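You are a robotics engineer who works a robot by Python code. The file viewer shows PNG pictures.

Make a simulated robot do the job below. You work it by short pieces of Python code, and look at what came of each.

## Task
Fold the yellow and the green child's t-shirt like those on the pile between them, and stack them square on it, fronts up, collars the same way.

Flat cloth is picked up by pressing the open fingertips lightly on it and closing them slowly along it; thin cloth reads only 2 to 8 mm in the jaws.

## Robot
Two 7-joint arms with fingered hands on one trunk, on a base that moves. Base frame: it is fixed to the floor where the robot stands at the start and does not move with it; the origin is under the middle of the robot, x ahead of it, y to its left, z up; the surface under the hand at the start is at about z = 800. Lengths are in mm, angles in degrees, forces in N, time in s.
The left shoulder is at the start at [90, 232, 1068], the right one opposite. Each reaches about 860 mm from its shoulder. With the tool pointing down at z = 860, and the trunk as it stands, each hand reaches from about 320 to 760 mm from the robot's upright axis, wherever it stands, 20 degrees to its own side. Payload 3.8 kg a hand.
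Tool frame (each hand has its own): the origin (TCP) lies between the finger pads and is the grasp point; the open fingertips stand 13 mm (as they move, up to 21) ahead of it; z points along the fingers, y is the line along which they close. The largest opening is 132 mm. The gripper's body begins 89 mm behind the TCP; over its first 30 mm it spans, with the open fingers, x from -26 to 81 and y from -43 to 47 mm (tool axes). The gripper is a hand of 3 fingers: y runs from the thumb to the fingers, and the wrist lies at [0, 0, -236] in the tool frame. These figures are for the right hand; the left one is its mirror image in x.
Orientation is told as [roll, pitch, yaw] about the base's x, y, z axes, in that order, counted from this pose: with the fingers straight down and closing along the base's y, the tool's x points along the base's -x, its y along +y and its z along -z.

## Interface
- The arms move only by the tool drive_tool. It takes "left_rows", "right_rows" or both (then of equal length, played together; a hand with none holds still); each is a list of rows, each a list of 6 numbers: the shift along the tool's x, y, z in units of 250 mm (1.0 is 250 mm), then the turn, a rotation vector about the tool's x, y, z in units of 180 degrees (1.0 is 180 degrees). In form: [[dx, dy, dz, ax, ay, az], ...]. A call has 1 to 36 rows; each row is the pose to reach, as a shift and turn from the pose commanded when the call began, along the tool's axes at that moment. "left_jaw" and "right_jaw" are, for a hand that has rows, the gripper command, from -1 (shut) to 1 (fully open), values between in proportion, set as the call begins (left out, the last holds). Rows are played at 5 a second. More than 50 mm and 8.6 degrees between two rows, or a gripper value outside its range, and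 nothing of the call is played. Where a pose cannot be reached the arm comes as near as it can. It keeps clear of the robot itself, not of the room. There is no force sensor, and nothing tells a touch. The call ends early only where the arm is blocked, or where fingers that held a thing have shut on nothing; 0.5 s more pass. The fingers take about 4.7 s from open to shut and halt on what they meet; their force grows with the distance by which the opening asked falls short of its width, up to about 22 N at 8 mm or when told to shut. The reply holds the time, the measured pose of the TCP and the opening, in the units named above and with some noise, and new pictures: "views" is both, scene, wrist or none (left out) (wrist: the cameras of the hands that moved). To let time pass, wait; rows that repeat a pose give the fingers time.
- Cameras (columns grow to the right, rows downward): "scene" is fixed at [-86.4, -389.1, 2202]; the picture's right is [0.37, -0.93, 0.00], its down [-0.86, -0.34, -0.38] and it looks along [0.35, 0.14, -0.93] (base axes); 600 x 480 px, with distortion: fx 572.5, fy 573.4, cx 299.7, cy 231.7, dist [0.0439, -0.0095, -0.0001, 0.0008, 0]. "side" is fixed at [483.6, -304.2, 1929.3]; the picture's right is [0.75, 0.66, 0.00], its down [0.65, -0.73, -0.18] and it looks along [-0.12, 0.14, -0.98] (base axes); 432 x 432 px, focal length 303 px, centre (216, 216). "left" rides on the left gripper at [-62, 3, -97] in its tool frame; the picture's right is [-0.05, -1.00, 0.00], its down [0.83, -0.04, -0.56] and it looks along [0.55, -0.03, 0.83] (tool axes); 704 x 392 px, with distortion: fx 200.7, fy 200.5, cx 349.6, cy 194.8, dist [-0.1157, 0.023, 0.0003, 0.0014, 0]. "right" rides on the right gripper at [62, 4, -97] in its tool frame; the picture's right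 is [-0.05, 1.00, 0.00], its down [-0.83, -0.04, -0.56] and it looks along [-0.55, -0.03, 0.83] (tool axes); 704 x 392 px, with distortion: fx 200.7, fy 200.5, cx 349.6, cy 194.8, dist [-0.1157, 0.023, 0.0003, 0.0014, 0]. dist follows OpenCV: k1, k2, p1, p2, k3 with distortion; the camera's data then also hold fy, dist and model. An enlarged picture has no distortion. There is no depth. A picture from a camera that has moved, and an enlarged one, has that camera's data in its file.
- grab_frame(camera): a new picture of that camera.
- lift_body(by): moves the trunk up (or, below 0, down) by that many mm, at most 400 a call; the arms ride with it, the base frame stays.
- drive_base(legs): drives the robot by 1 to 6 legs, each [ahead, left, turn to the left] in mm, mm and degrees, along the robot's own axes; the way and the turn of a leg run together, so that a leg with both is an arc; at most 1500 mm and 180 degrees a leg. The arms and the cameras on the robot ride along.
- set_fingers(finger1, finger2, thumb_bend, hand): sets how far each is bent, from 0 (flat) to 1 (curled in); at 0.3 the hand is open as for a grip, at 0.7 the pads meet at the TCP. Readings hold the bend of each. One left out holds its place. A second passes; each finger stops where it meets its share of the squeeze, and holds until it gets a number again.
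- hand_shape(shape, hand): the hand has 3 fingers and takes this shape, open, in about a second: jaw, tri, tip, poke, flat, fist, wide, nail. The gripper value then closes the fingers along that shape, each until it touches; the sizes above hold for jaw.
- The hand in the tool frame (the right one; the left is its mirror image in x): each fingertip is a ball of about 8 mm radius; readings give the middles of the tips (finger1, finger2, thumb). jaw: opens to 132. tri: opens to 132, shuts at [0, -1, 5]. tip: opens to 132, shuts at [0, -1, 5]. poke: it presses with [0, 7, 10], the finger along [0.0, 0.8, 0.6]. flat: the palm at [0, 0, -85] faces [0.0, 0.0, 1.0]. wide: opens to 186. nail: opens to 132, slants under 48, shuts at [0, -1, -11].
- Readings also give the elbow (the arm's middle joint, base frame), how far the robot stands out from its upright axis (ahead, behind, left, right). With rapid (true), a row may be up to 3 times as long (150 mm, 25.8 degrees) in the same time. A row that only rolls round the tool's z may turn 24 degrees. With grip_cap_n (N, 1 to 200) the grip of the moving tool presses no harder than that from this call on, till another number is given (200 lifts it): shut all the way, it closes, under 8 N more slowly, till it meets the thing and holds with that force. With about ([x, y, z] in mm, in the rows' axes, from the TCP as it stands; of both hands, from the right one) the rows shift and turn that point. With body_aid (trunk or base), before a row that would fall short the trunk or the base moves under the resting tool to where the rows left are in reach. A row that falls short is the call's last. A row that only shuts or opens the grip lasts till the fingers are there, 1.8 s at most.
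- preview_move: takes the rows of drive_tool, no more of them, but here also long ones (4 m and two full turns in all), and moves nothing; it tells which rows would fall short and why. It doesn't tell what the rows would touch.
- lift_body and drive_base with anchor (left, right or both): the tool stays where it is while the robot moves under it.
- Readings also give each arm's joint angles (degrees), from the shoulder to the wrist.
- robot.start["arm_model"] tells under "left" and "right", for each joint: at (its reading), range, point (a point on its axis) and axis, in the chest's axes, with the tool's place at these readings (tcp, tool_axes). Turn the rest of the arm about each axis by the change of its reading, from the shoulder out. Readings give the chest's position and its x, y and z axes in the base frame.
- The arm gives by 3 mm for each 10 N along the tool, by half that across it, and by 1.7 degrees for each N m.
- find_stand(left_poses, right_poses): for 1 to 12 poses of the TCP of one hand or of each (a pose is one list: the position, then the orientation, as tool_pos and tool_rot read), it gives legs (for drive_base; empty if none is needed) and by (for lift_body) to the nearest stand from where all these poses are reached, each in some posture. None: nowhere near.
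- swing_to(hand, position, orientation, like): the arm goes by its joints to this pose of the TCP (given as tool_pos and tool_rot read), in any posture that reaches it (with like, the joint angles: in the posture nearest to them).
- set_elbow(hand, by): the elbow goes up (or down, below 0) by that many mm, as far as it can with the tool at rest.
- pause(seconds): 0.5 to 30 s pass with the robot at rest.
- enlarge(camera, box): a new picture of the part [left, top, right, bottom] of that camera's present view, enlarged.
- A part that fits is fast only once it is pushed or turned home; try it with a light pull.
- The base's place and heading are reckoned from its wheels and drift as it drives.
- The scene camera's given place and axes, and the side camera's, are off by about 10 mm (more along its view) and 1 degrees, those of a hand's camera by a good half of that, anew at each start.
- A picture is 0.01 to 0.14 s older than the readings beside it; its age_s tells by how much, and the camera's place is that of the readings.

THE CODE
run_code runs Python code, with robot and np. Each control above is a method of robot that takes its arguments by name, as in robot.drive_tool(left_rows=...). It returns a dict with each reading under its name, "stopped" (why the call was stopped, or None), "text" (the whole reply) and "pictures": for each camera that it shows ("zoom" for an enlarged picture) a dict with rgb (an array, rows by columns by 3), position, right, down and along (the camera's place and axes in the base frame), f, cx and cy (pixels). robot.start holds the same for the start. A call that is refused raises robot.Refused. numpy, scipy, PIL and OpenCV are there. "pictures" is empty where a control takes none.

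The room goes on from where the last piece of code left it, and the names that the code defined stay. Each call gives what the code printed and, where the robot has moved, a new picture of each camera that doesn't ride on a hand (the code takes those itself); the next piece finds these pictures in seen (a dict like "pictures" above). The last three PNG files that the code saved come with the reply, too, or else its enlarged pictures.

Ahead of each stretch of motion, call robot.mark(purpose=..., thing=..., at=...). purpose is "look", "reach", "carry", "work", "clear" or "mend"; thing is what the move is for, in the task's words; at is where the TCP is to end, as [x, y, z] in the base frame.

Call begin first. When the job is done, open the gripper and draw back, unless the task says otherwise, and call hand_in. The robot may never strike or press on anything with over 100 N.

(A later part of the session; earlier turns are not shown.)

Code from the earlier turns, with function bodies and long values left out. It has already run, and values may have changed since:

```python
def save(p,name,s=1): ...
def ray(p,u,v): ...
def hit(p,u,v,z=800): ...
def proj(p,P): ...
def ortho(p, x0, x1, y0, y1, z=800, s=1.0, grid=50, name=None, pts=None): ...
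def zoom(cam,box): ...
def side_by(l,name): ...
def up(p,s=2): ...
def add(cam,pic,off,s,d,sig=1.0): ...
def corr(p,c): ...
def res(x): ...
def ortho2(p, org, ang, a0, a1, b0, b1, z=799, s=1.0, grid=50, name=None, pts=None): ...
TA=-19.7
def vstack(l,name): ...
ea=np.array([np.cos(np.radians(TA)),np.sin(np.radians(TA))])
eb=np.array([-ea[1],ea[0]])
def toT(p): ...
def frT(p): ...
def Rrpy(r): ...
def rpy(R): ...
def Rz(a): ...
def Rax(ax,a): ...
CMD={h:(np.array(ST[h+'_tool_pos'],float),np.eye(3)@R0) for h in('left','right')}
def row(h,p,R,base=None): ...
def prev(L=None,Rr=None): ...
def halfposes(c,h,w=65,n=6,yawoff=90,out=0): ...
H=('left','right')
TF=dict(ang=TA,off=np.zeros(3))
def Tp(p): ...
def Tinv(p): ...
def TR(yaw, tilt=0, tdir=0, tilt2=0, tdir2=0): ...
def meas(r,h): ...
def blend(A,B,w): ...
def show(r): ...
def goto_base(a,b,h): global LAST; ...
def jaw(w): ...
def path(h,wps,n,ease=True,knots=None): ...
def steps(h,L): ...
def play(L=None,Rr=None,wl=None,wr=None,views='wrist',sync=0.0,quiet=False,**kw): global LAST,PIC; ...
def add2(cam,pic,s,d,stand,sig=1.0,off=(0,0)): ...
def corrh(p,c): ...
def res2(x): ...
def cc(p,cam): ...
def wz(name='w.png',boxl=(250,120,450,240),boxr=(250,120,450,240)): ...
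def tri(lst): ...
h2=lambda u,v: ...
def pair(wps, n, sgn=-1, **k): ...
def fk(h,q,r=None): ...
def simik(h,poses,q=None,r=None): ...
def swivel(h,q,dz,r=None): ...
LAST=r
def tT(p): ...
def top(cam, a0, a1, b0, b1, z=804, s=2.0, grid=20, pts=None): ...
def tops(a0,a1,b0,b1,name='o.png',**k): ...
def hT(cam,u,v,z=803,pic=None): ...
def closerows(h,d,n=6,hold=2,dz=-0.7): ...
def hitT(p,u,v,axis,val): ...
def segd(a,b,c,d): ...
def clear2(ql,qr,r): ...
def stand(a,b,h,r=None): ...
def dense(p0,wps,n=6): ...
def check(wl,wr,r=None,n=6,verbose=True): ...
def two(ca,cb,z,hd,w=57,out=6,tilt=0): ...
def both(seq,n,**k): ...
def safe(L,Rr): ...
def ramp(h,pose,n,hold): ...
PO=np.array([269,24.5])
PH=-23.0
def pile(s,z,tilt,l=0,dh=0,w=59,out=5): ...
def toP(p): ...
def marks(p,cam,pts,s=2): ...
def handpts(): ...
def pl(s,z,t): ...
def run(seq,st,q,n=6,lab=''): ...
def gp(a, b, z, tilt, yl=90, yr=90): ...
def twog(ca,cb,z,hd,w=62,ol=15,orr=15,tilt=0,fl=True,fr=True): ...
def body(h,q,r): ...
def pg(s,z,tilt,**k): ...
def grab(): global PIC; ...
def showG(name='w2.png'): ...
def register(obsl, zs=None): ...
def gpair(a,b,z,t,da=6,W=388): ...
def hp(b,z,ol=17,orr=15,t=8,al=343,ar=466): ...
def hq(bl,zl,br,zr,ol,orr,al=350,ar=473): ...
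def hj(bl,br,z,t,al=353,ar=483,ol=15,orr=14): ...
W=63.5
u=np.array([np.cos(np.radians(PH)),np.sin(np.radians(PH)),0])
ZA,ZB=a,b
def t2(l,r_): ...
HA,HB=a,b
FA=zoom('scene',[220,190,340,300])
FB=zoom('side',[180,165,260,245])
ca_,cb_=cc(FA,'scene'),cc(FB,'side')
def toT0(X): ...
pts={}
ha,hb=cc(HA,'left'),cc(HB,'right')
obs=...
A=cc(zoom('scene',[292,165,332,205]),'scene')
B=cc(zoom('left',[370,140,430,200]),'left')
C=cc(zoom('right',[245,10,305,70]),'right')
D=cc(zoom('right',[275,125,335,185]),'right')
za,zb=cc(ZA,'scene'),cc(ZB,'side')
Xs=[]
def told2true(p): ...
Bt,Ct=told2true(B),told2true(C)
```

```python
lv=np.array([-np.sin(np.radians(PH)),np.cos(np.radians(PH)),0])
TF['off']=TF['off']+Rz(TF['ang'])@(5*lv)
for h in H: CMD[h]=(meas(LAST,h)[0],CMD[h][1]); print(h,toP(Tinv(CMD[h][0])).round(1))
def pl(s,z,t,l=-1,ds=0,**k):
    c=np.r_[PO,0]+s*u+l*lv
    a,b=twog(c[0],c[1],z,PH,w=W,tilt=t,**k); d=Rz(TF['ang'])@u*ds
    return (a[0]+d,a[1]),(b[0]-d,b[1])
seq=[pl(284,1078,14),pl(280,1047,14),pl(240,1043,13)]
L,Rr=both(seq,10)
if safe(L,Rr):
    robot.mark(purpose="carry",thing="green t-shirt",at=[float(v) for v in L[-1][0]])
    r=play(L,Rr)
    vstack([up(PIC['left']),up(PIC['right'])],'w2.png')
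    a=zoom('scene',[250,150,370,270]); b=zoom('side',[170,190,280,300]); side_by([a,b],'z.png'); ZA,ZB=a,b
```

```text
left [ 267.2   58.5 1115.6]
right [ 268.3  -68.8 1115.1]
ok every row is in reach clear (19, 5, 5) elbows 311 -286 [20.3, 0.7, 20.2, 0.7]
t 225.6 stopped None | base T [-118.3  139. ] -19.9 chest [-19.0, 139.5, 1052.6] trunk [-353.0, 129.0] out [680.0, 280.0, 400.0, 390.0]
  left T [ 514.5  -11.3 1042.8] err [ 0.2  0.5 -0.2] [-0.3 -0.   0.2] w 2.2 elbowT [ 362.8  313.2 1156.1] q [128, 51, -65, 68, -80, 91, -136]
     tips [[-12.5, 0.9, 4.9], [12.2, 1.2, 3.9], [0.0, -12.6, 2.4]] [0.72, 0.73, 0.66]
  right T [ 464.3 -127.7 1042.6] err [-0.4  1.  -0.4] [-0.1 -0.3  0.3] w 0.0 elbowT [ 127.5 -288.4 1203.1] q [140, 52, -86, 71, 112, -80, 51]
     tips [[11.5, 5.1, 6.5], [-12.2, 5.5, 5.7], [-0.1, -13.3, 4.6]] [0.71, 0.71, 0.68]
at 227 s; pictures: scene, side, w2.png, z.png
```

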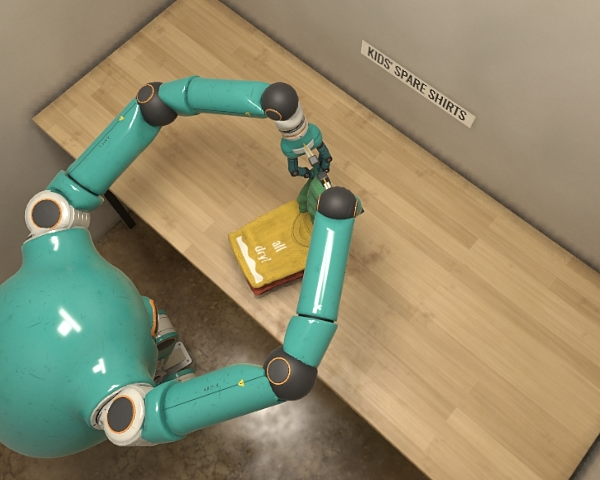

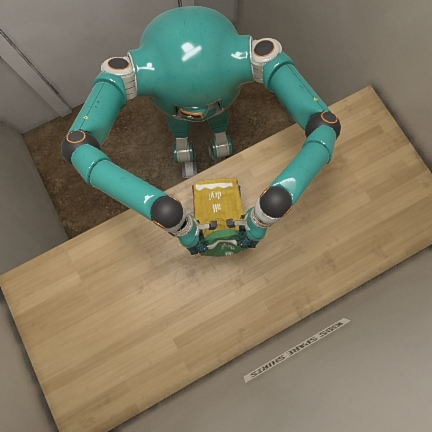

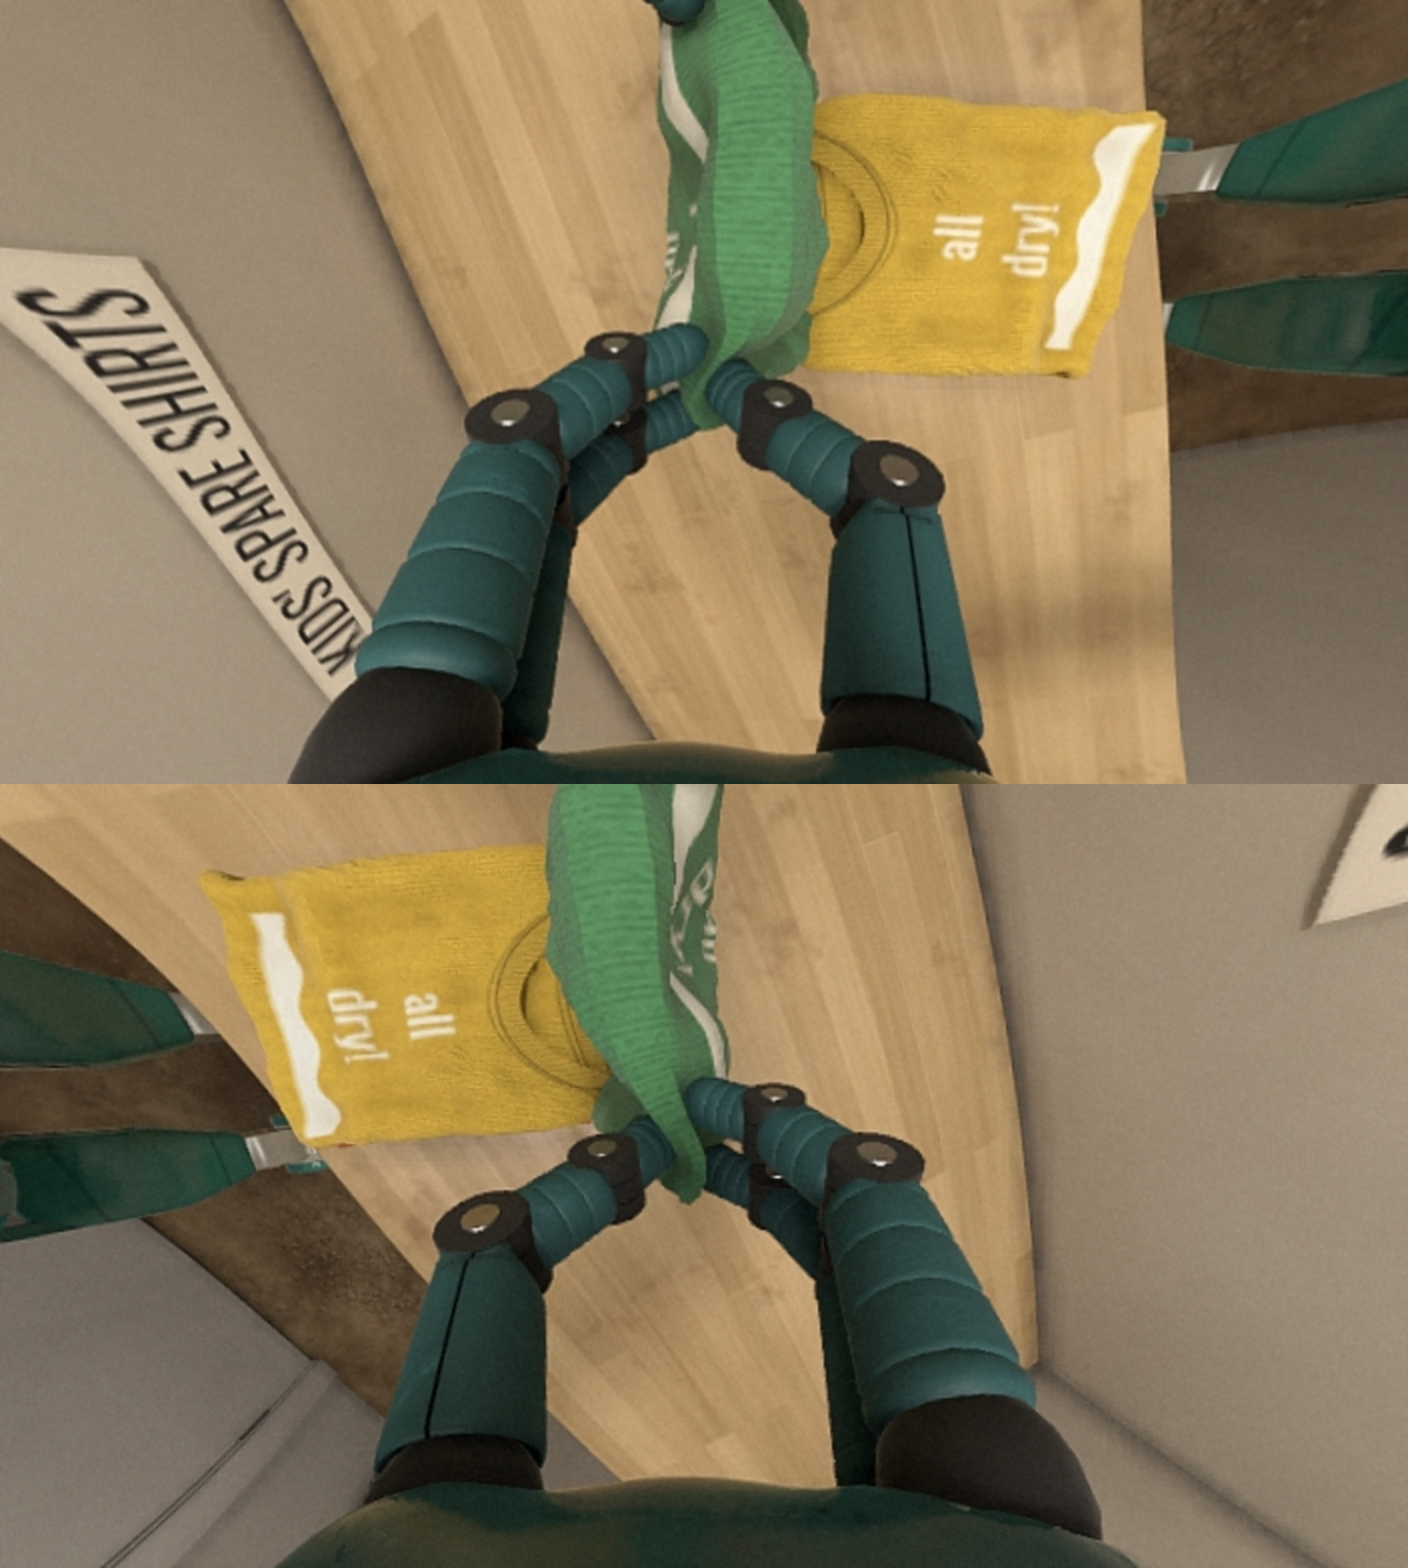

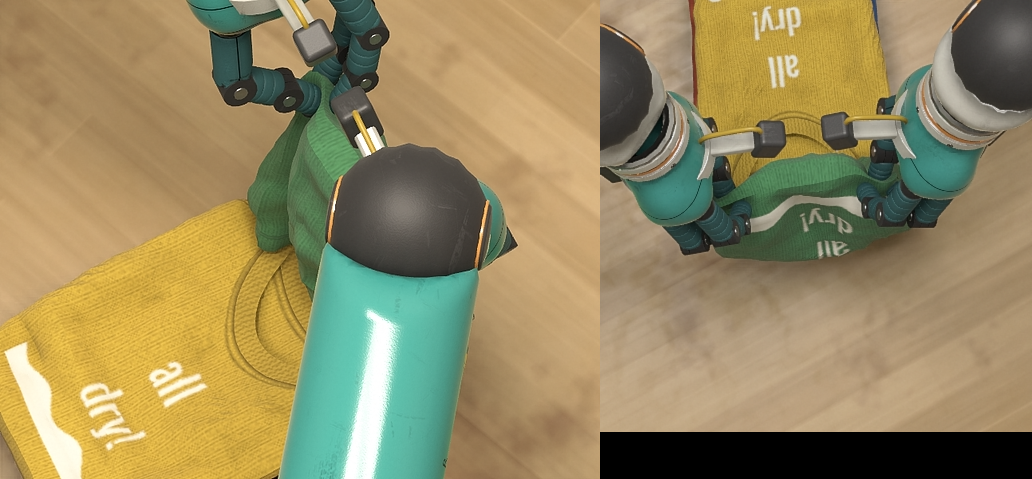

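```python
seq=[pl(200,1046,11),pl(158,1043,10),pl(116,1021,11)]
L,Rr=both(seq,9)
if safe(L,Rr):
    robot.mark(purpose="carry",thing="green t-shirt",at=[float(v) for v in L[-1][0]])
    r=play(L,Rr)
    vstack([up(PIC['left']),up(PIC['right'])],'w2.png')
    tops(200,560,-190,150,z=870,s=2.6)
```

```text
ok every row is in reach clear (19, 5, 5) elbows 392 -331 [23.0, 0.8, 23.0, 0.8]
t 228.7 stopped None | base T [-118.4  139. ] -19.9 chest [-19.0, 139.4, 1052.5] trunk [-353.0, 129.0] out [560.0, 280.0, 470.0, 440.0]
  left T [ 399.7   36.9 1020.9] err [-0.5  0.1 -0.1] [0.1 0.2 0.2] w 2.2 elbowT [ 357.9  391.1 1147. ] q [124, 64, -61, 102, -75, 89, -114]
     tips [[-12.5, 0.9, 4.9], [12.2, 1.2, 3.9], [0.0, -12.6, 2.4]] [0.72, 0.73, 0.66]
  right T [ 350.6  -80.1 1021. ] err [ 0.   0.1 -0. ] [0.1 0.1 0.1] w 0.0 elbowT [  77.8 -330.6 1214.8] q [142, 63, -85, 103, 112, -76, 72]
     tips [[11.5, 5.1, 6.5], [-12.2, 5.5, 5.7], [-0.1, -13.3, 4.6]] [0.71, 0.71, 0.68]
at 229 s; pictures: scene, side, w2.png, o.png
```

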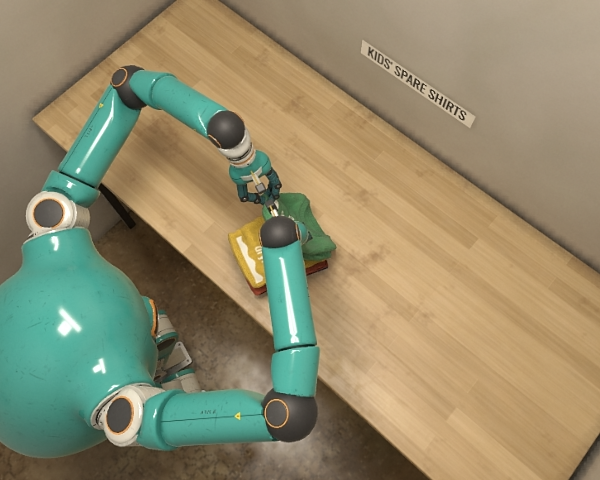

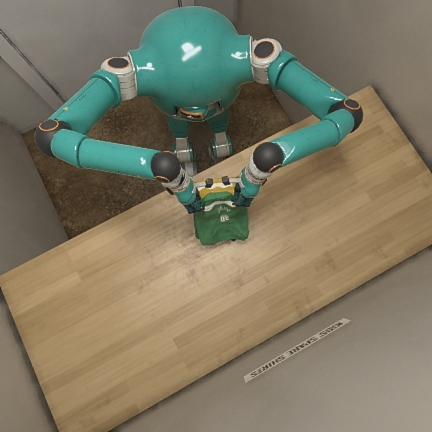

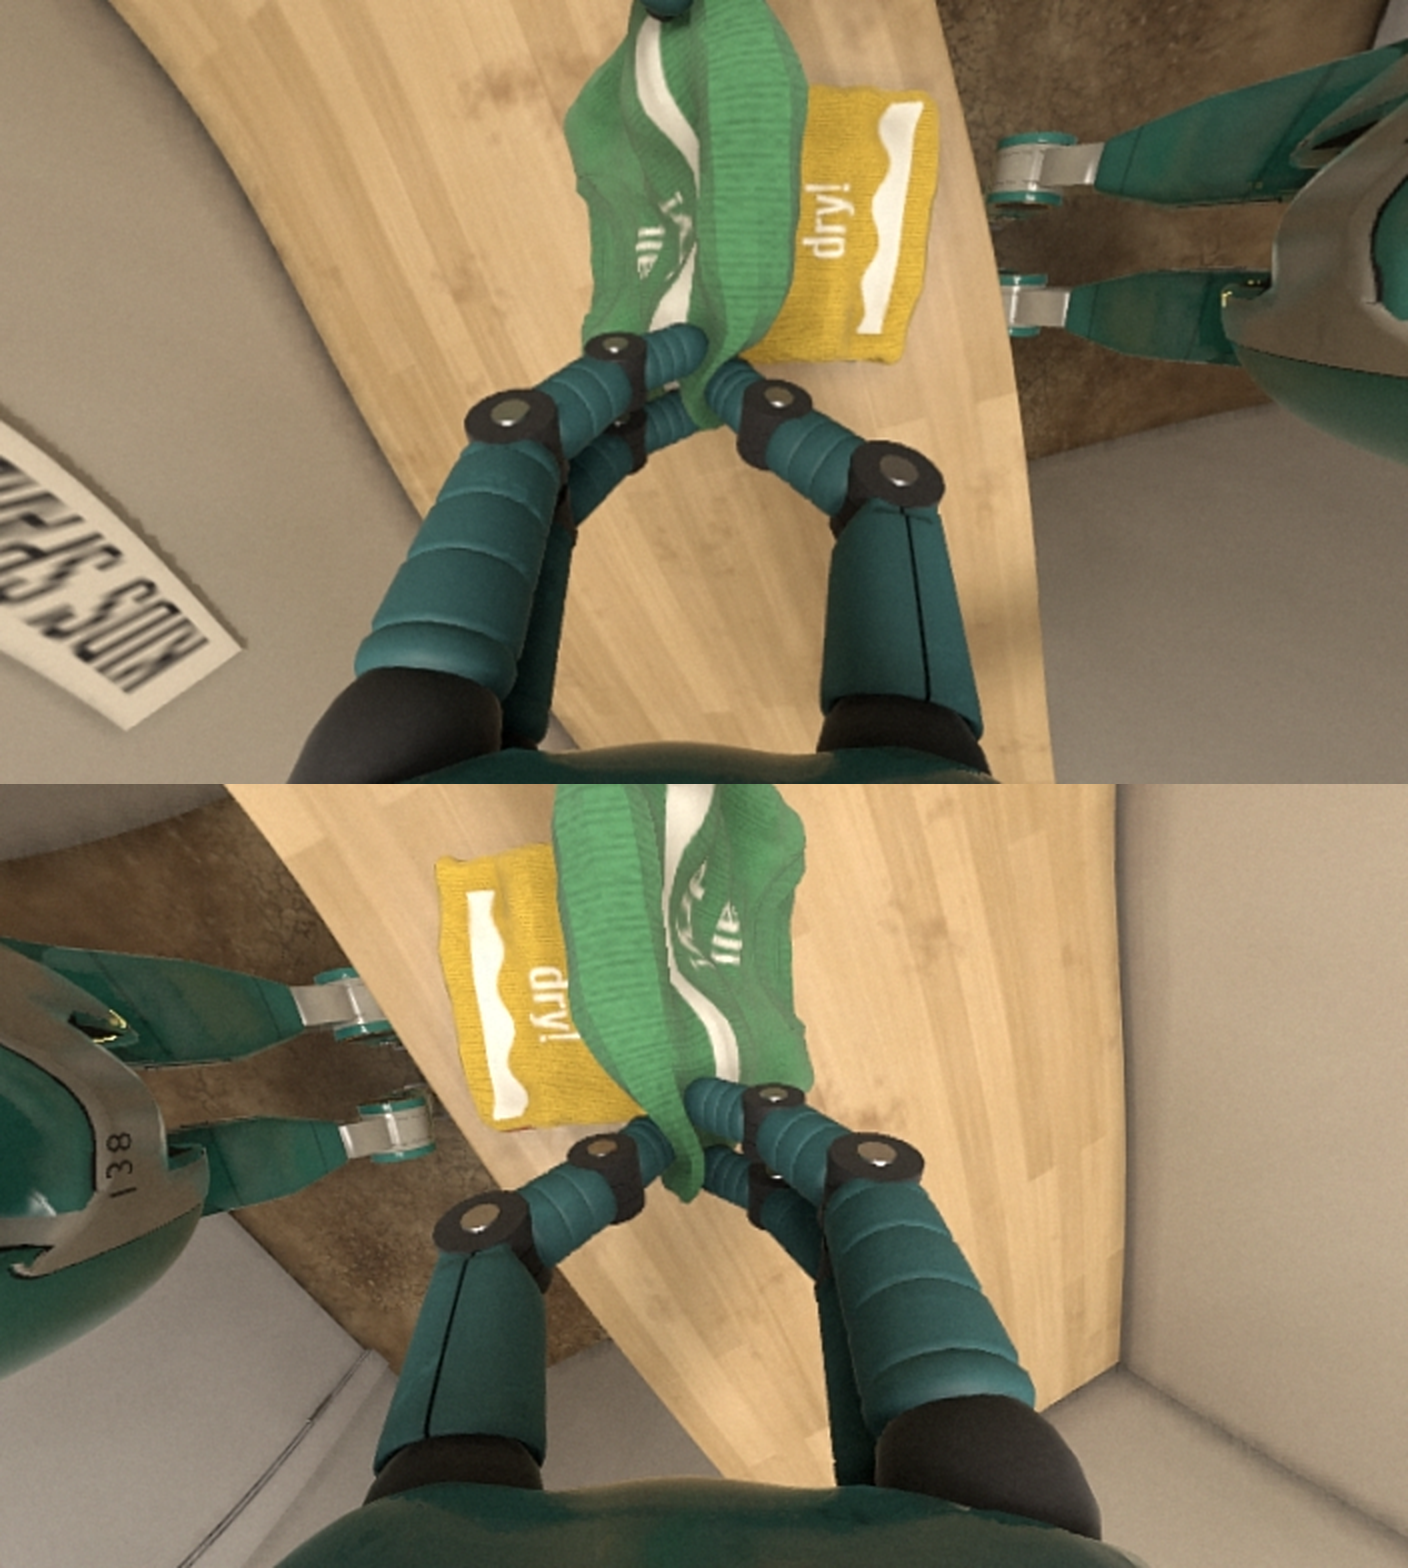

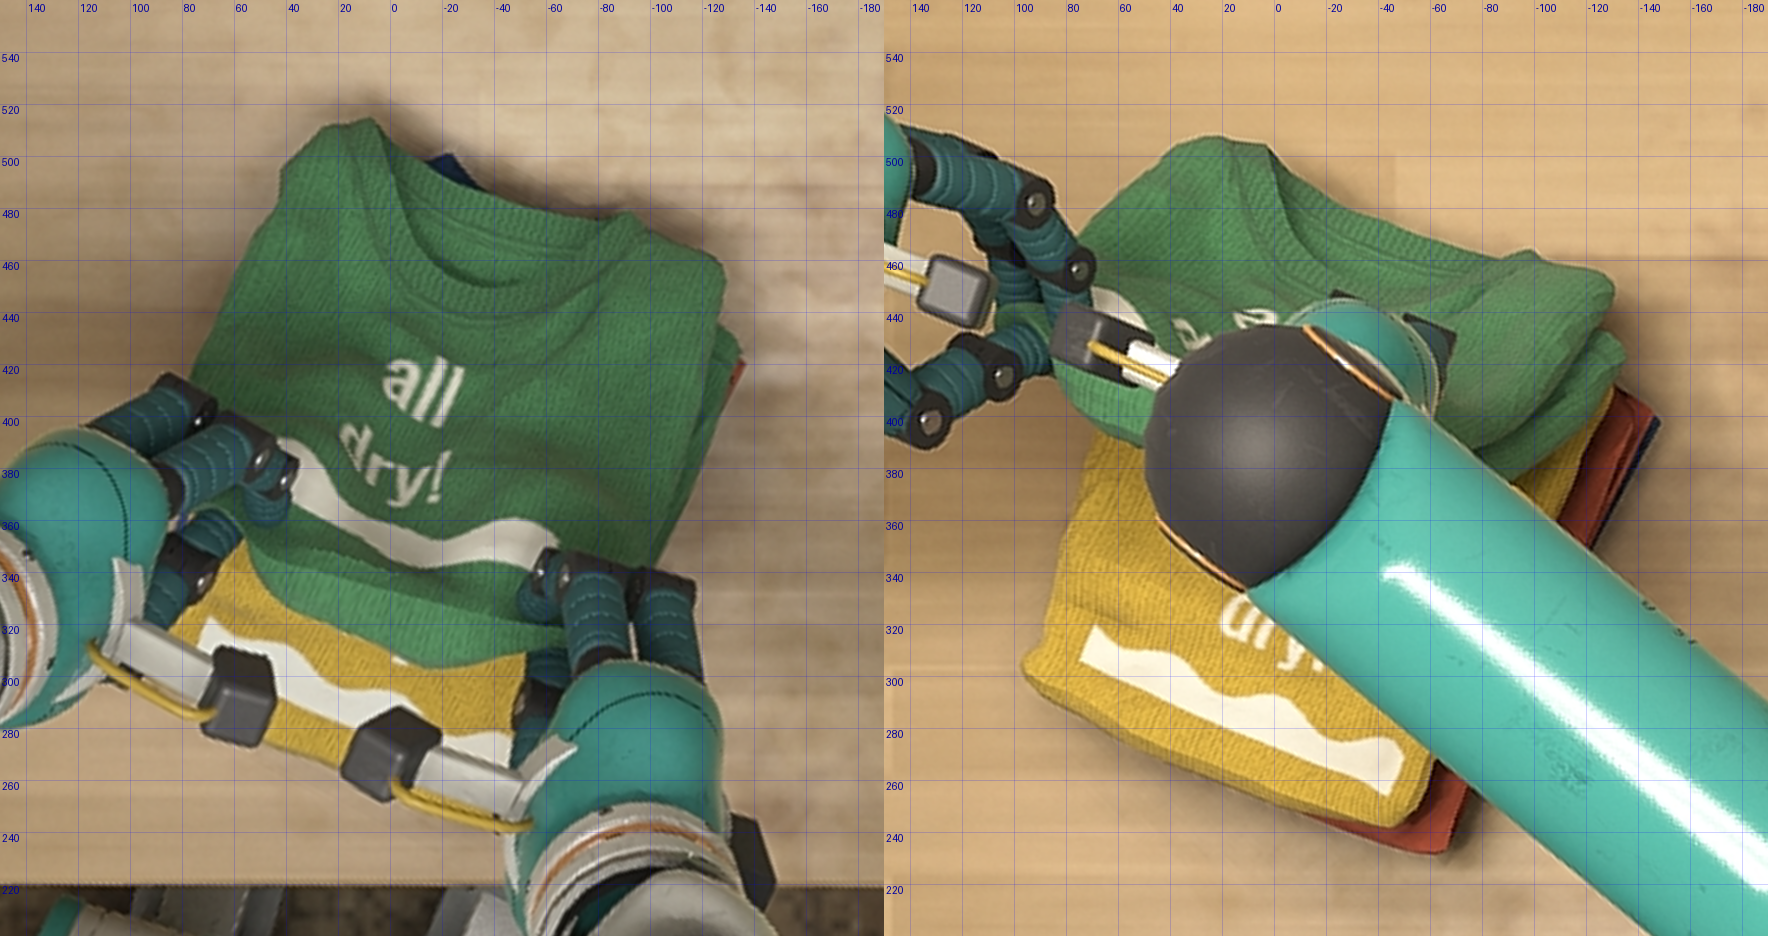

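```python
def pl2(s,z,t,l=-1,ds=0,dz=0):
    a,b=pl(s,z,t,l,ds); return (a[0]-[0,0,dz],a[1]),(b[0]+[0,0,dz],b[1])
seq=[pl2(105,1027,11,-13,2,2),pl2(90,1022,12,-19,3,3)]
L,Rr=both(seq,5)
if safe(L,Rr):
    robot.mark(purpose="carry",thing="green t-shirt",at=[float(v) for v in L[-1][0]])
    r=play(L,Rr)
    tops(200,560,-190,150,z=865,s=2.6)
```

```text
ok every row is in reach clear (18, 5, 5) elbows 389 -347 [9.1, 0.5, 10.5, 0.5]
t 230.6 stopped None | base T [-118.3  139. ] -19.9 chest [-18.9, 139.5, 1052.3] trunk [-353.0, 129.0] out [530.0, 280.0, 460.0, 460.0]
  left T [ 371.5   29.  1019.4] err [-0.5 -0.1  0.4] [-0.2 -0.1  0.2] w 2.2 elbowT [ 356.5  389.7 1154. ] q [126, 64, -62, 108, -76, 87, -108]
     tips [[-12.5, 0.9, 4.9], [12.2, 1.2, 3.9], [0.0, -12.6, 2.4]] [0.72, 0.73, 0.66]
  right T [ 317.   -84.5 1024.9] err [ 0.2  0.9 -0.1] [ 0.  -0.   0.3] w 0.0 elbowT [  52.5 -346.  1220.9] q [145, 68, -86, 111, 112, -75, 76]
     tips [[11.5, 5.1, 6.5], [-12.2, 5.5, 5.7], [-0.1, -13.3, 4.6]] [0.71, 0.71, 0.68]
at 231 s; pictures: scene, side, o.png
```

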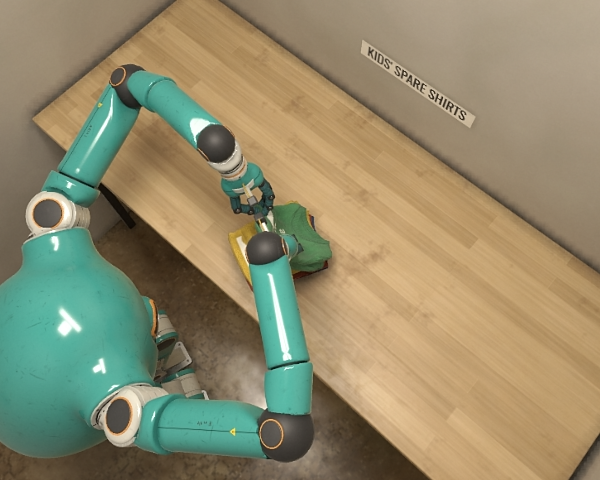

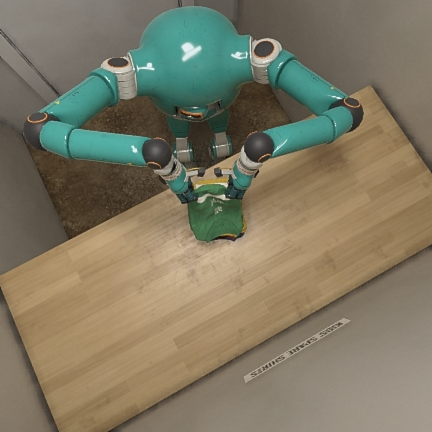

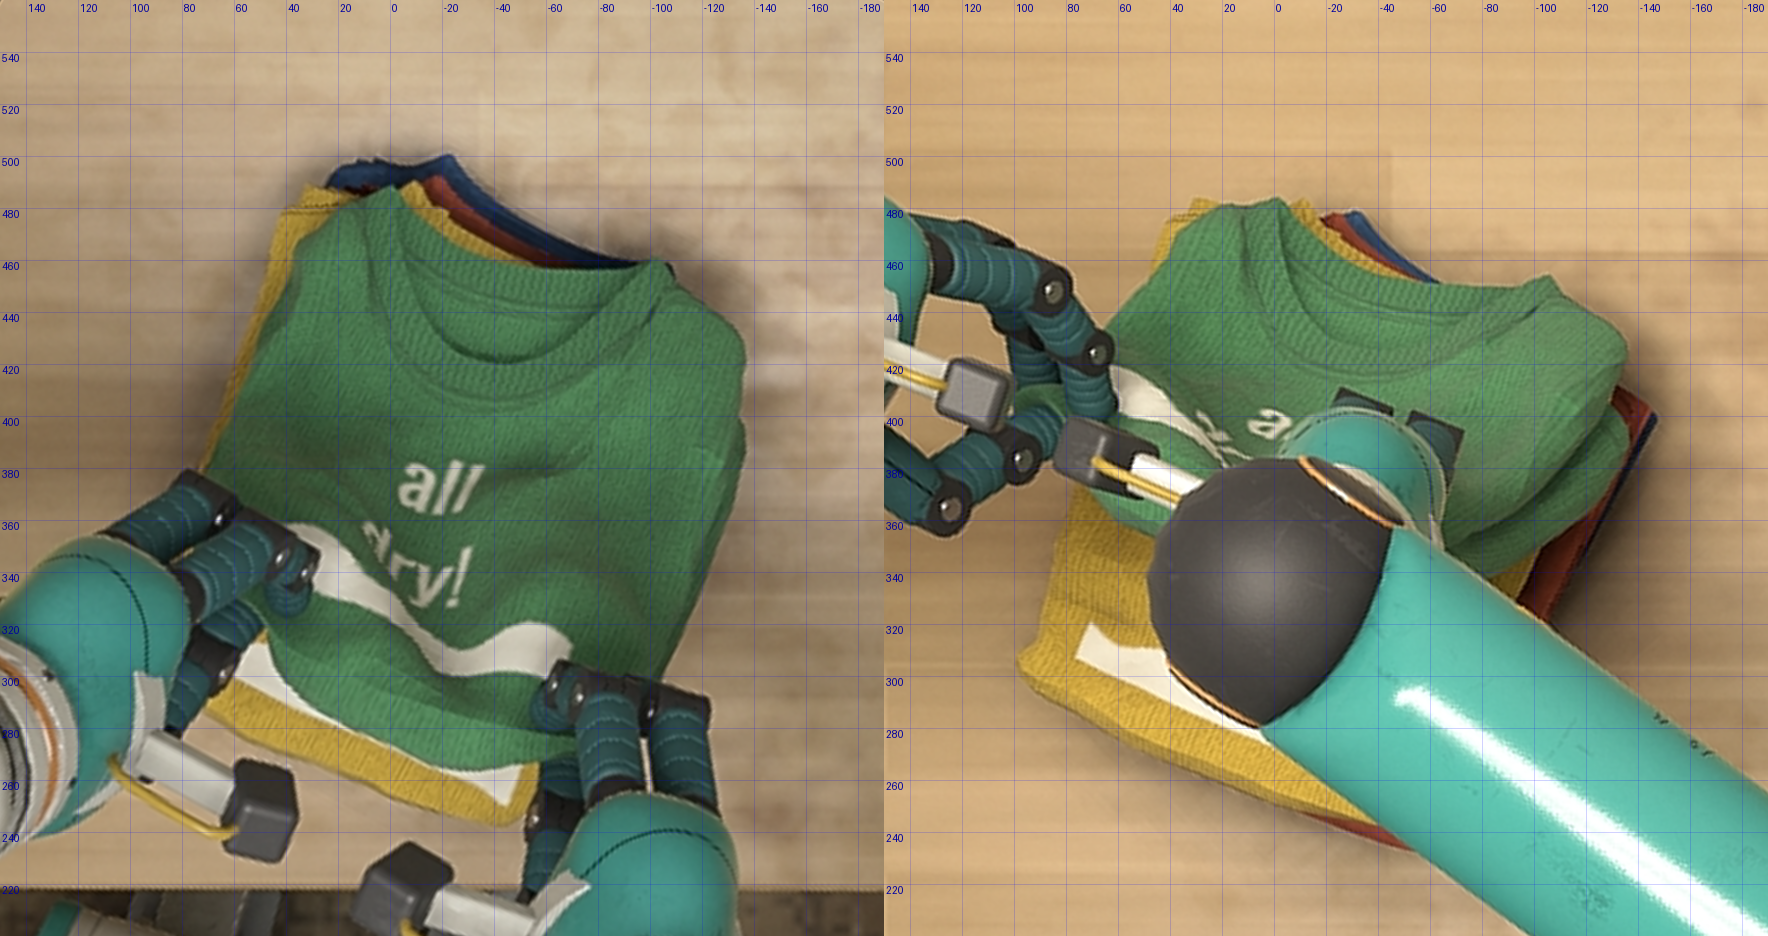

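```python
seq=[pl2(71,992,14,-10,3,1),pl2(49,954,17,-4,3,0),pl2(31,919,19,-1,2,0),pl2(14,898,19,0,2,1)]
L,Rr=both(seq,11)
if safe(L,Rr):
    robot.mark(purpose="carry",thing="green t-shirt",at=[float(v) for v in L[-1][0]])
    r=play(L,Rr)
    vstack([up(PIC['left']),up(PIC['right'])],'w2.png')
    tops(180,540,-190,150,z=880,s=2.6)
```

```text
ok every row is in reach clear (19, 5, 5) elbows 449 -348 [21.2, 1.4, 21.5, 1.4]
t 233.5 stopped None | base T [-118.3  139. ] -19.9 chest [-18.8, 139.2, 1050.8] trunk [-353.0, 129.0] out [450.0, 280.0, 510.0, 450.0]
  left T [308.7  76.5 897. ] err [ 0.1 -0.2 -0. ] [0.1 0.4 0.3] w 2.2 elbowT [ 348.9  449.5 1108.9] q [113, 73, -67, 139, -96, 74, -91]
     tips [[-12.5, 0.9, 4.9], [12.2, 1.2, 3.9], [0.0, -12.6, 2.4]] [0.72, 0.73, 0.66]
  right T [255.1 -38.1 898.7] err [-0.2  0.6 -0.3] [0.2 0.1 0.3] w 0.0 elbowT [  78.7 -341.8 1195. ] q [139, 64, -93, 138, 83, -63, 108]
     tips [[11.5, 5.1, 6.5], [-12.2, 5.5, 5.7], [-0.5, -12.5, 3.7]] [0.71, 0.71, 0.68]
at 235 s; pictures: scene, side, w2.png, o.png
```

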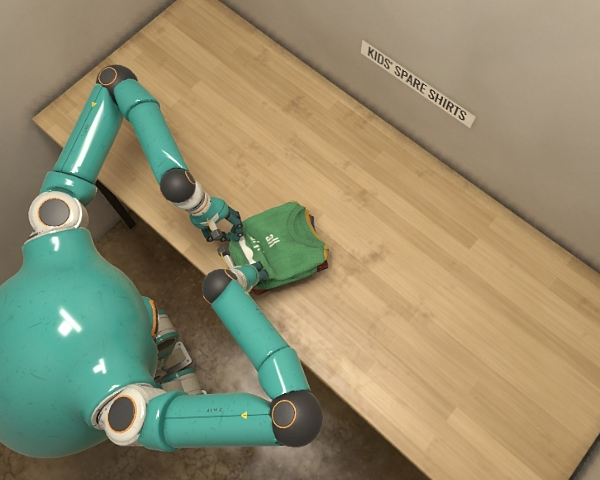

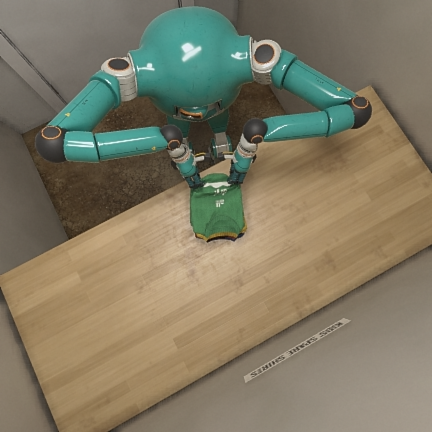

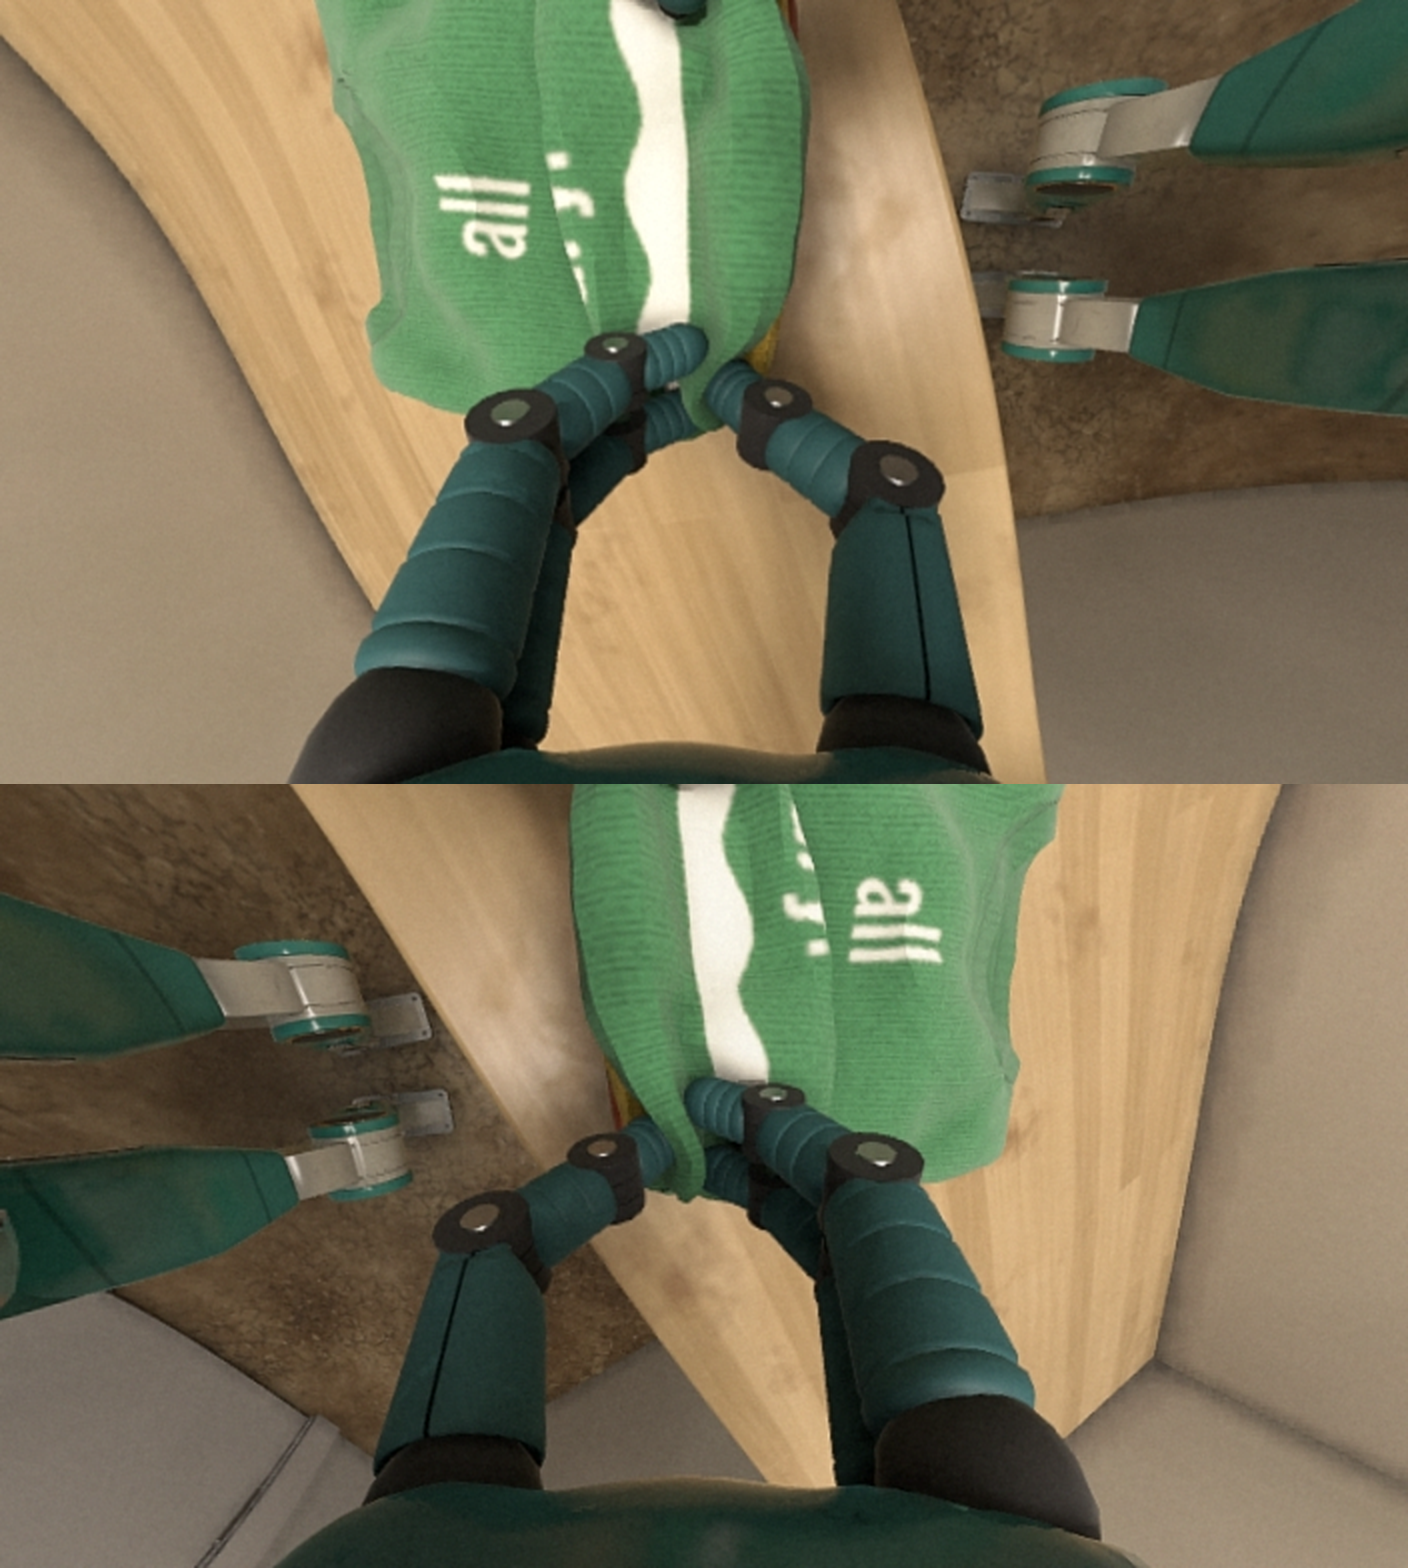

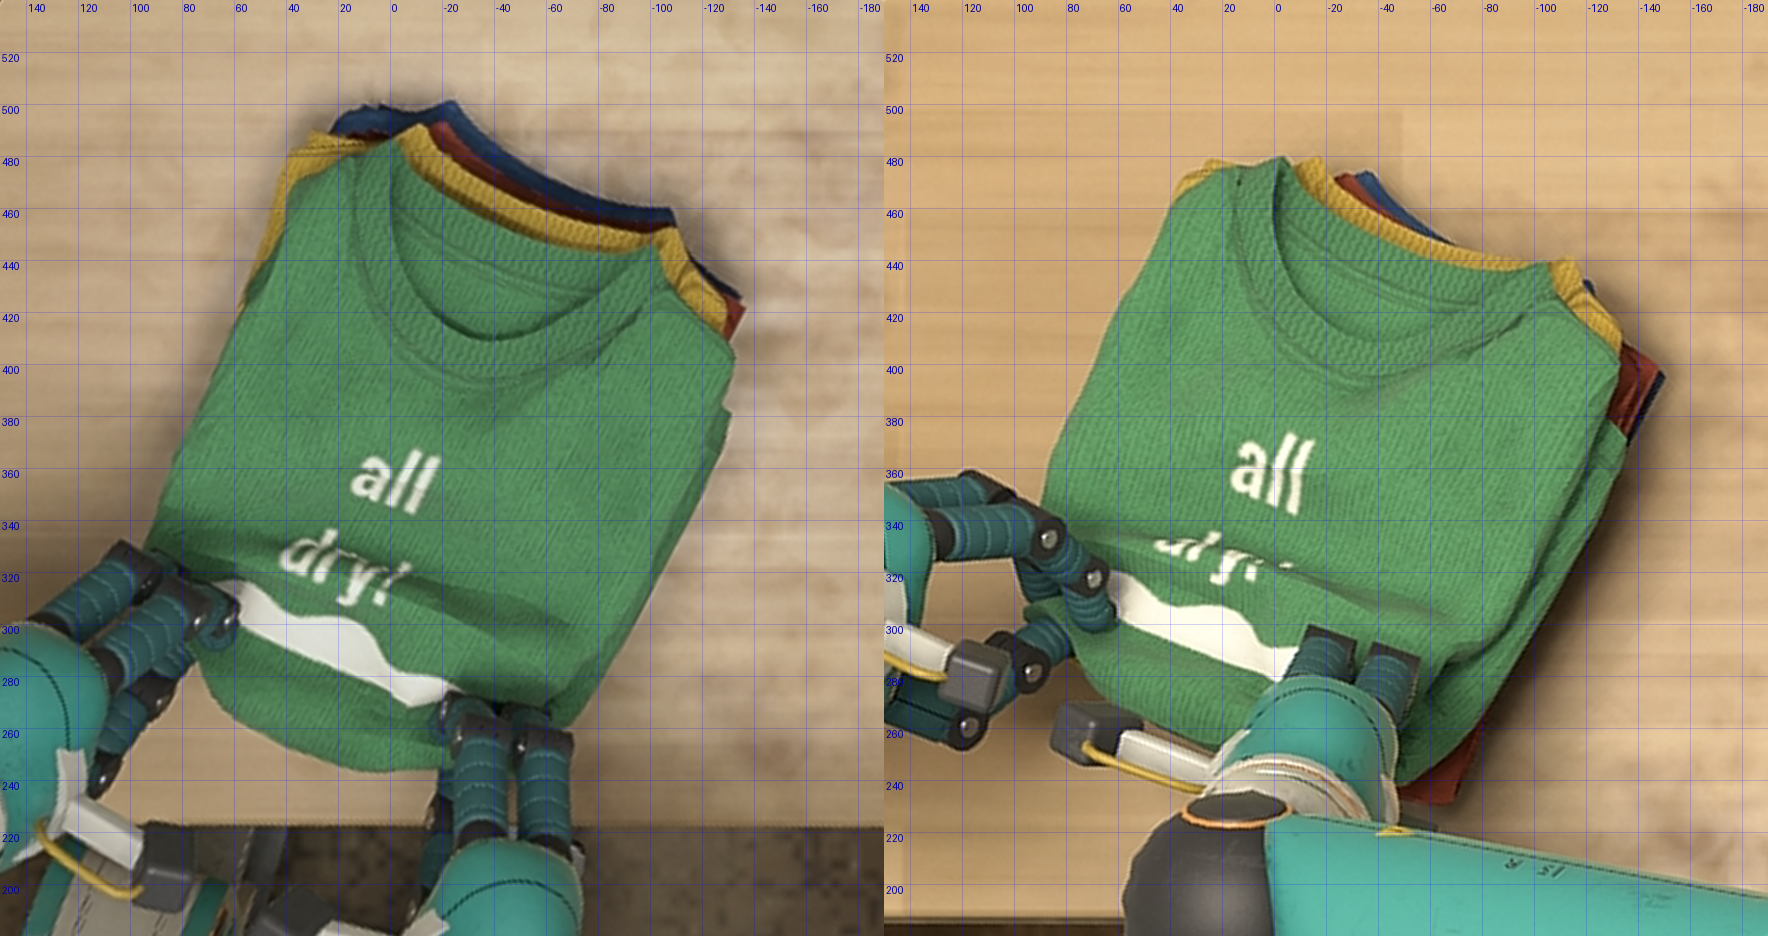

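```python
def pw(s,z,t,w,ol=15):
    c=np.r_[PO,0]+s*u
    return twog(c[0],c[1],z,PH,w=w,tilt=t,ol=ol,orr=ol)
seq=[pl2(10,899,19,0,2,1),pl2(8,903,19,0,2,1),pw(6,935,17,66),pw(12,985,14,95,13)]
L,Rr=both(seq,15,knots=[0.3,0.53,0.73,1],ease=False)
if safe(L,Rr):
    robot.mark(purpose="clear",thing="green t-shirt",at=[float(v) for v in L[-1][0]])
    r=play(L,Rr,54,54)
    vstack([up(PIC['left']),up(PIC['right'])],'w2.png')
    tops(180,540,-190,150,z=885,s=2.6)
```

```text
ok every row is in reach clear (19, 5, 5) elbows 468 -358 [16.8, 0.9, 16.9, 0.9]
t 241.9 stopped None | base T [-118.3  139. ] -19.9 chest [-18.9, 139.5, 1051.9] trunk [-353.0, 129.0] out [470.0, 280.0, 530.0, 480.0]
  left T [317.2 107.3 985.1] err [0.  0.  0.1] [-0.2 -0.2  0.2] w 53.3 elbowT [ 331.7  467.8 1147.9] q [121, 78, -58, 131, -75, 84, -100]
     tips [[-12.5, 35.7, 5.0], [11.8, 33.1, 5.6], [0.2, -36.5, 4.4]] [0.53, 0.54, 0.54]
  right T [242.7 -67.4 985.4] err [-0.2  0.2  0.4] [0.  0.  0.1] w 53.3 elbowT [  30.3 -358.3 1223.1] q [146, 73, -86, 131, 107, -72, 91]
     tips [[12.3, 34.4, 7.0], [-12.2, 34.2, 6.4], [0.1, -35.9, 3.4]] [0.53, 0.54, 0.54]
at 242 s; pictures: scene, side, w2.png, o.png
```

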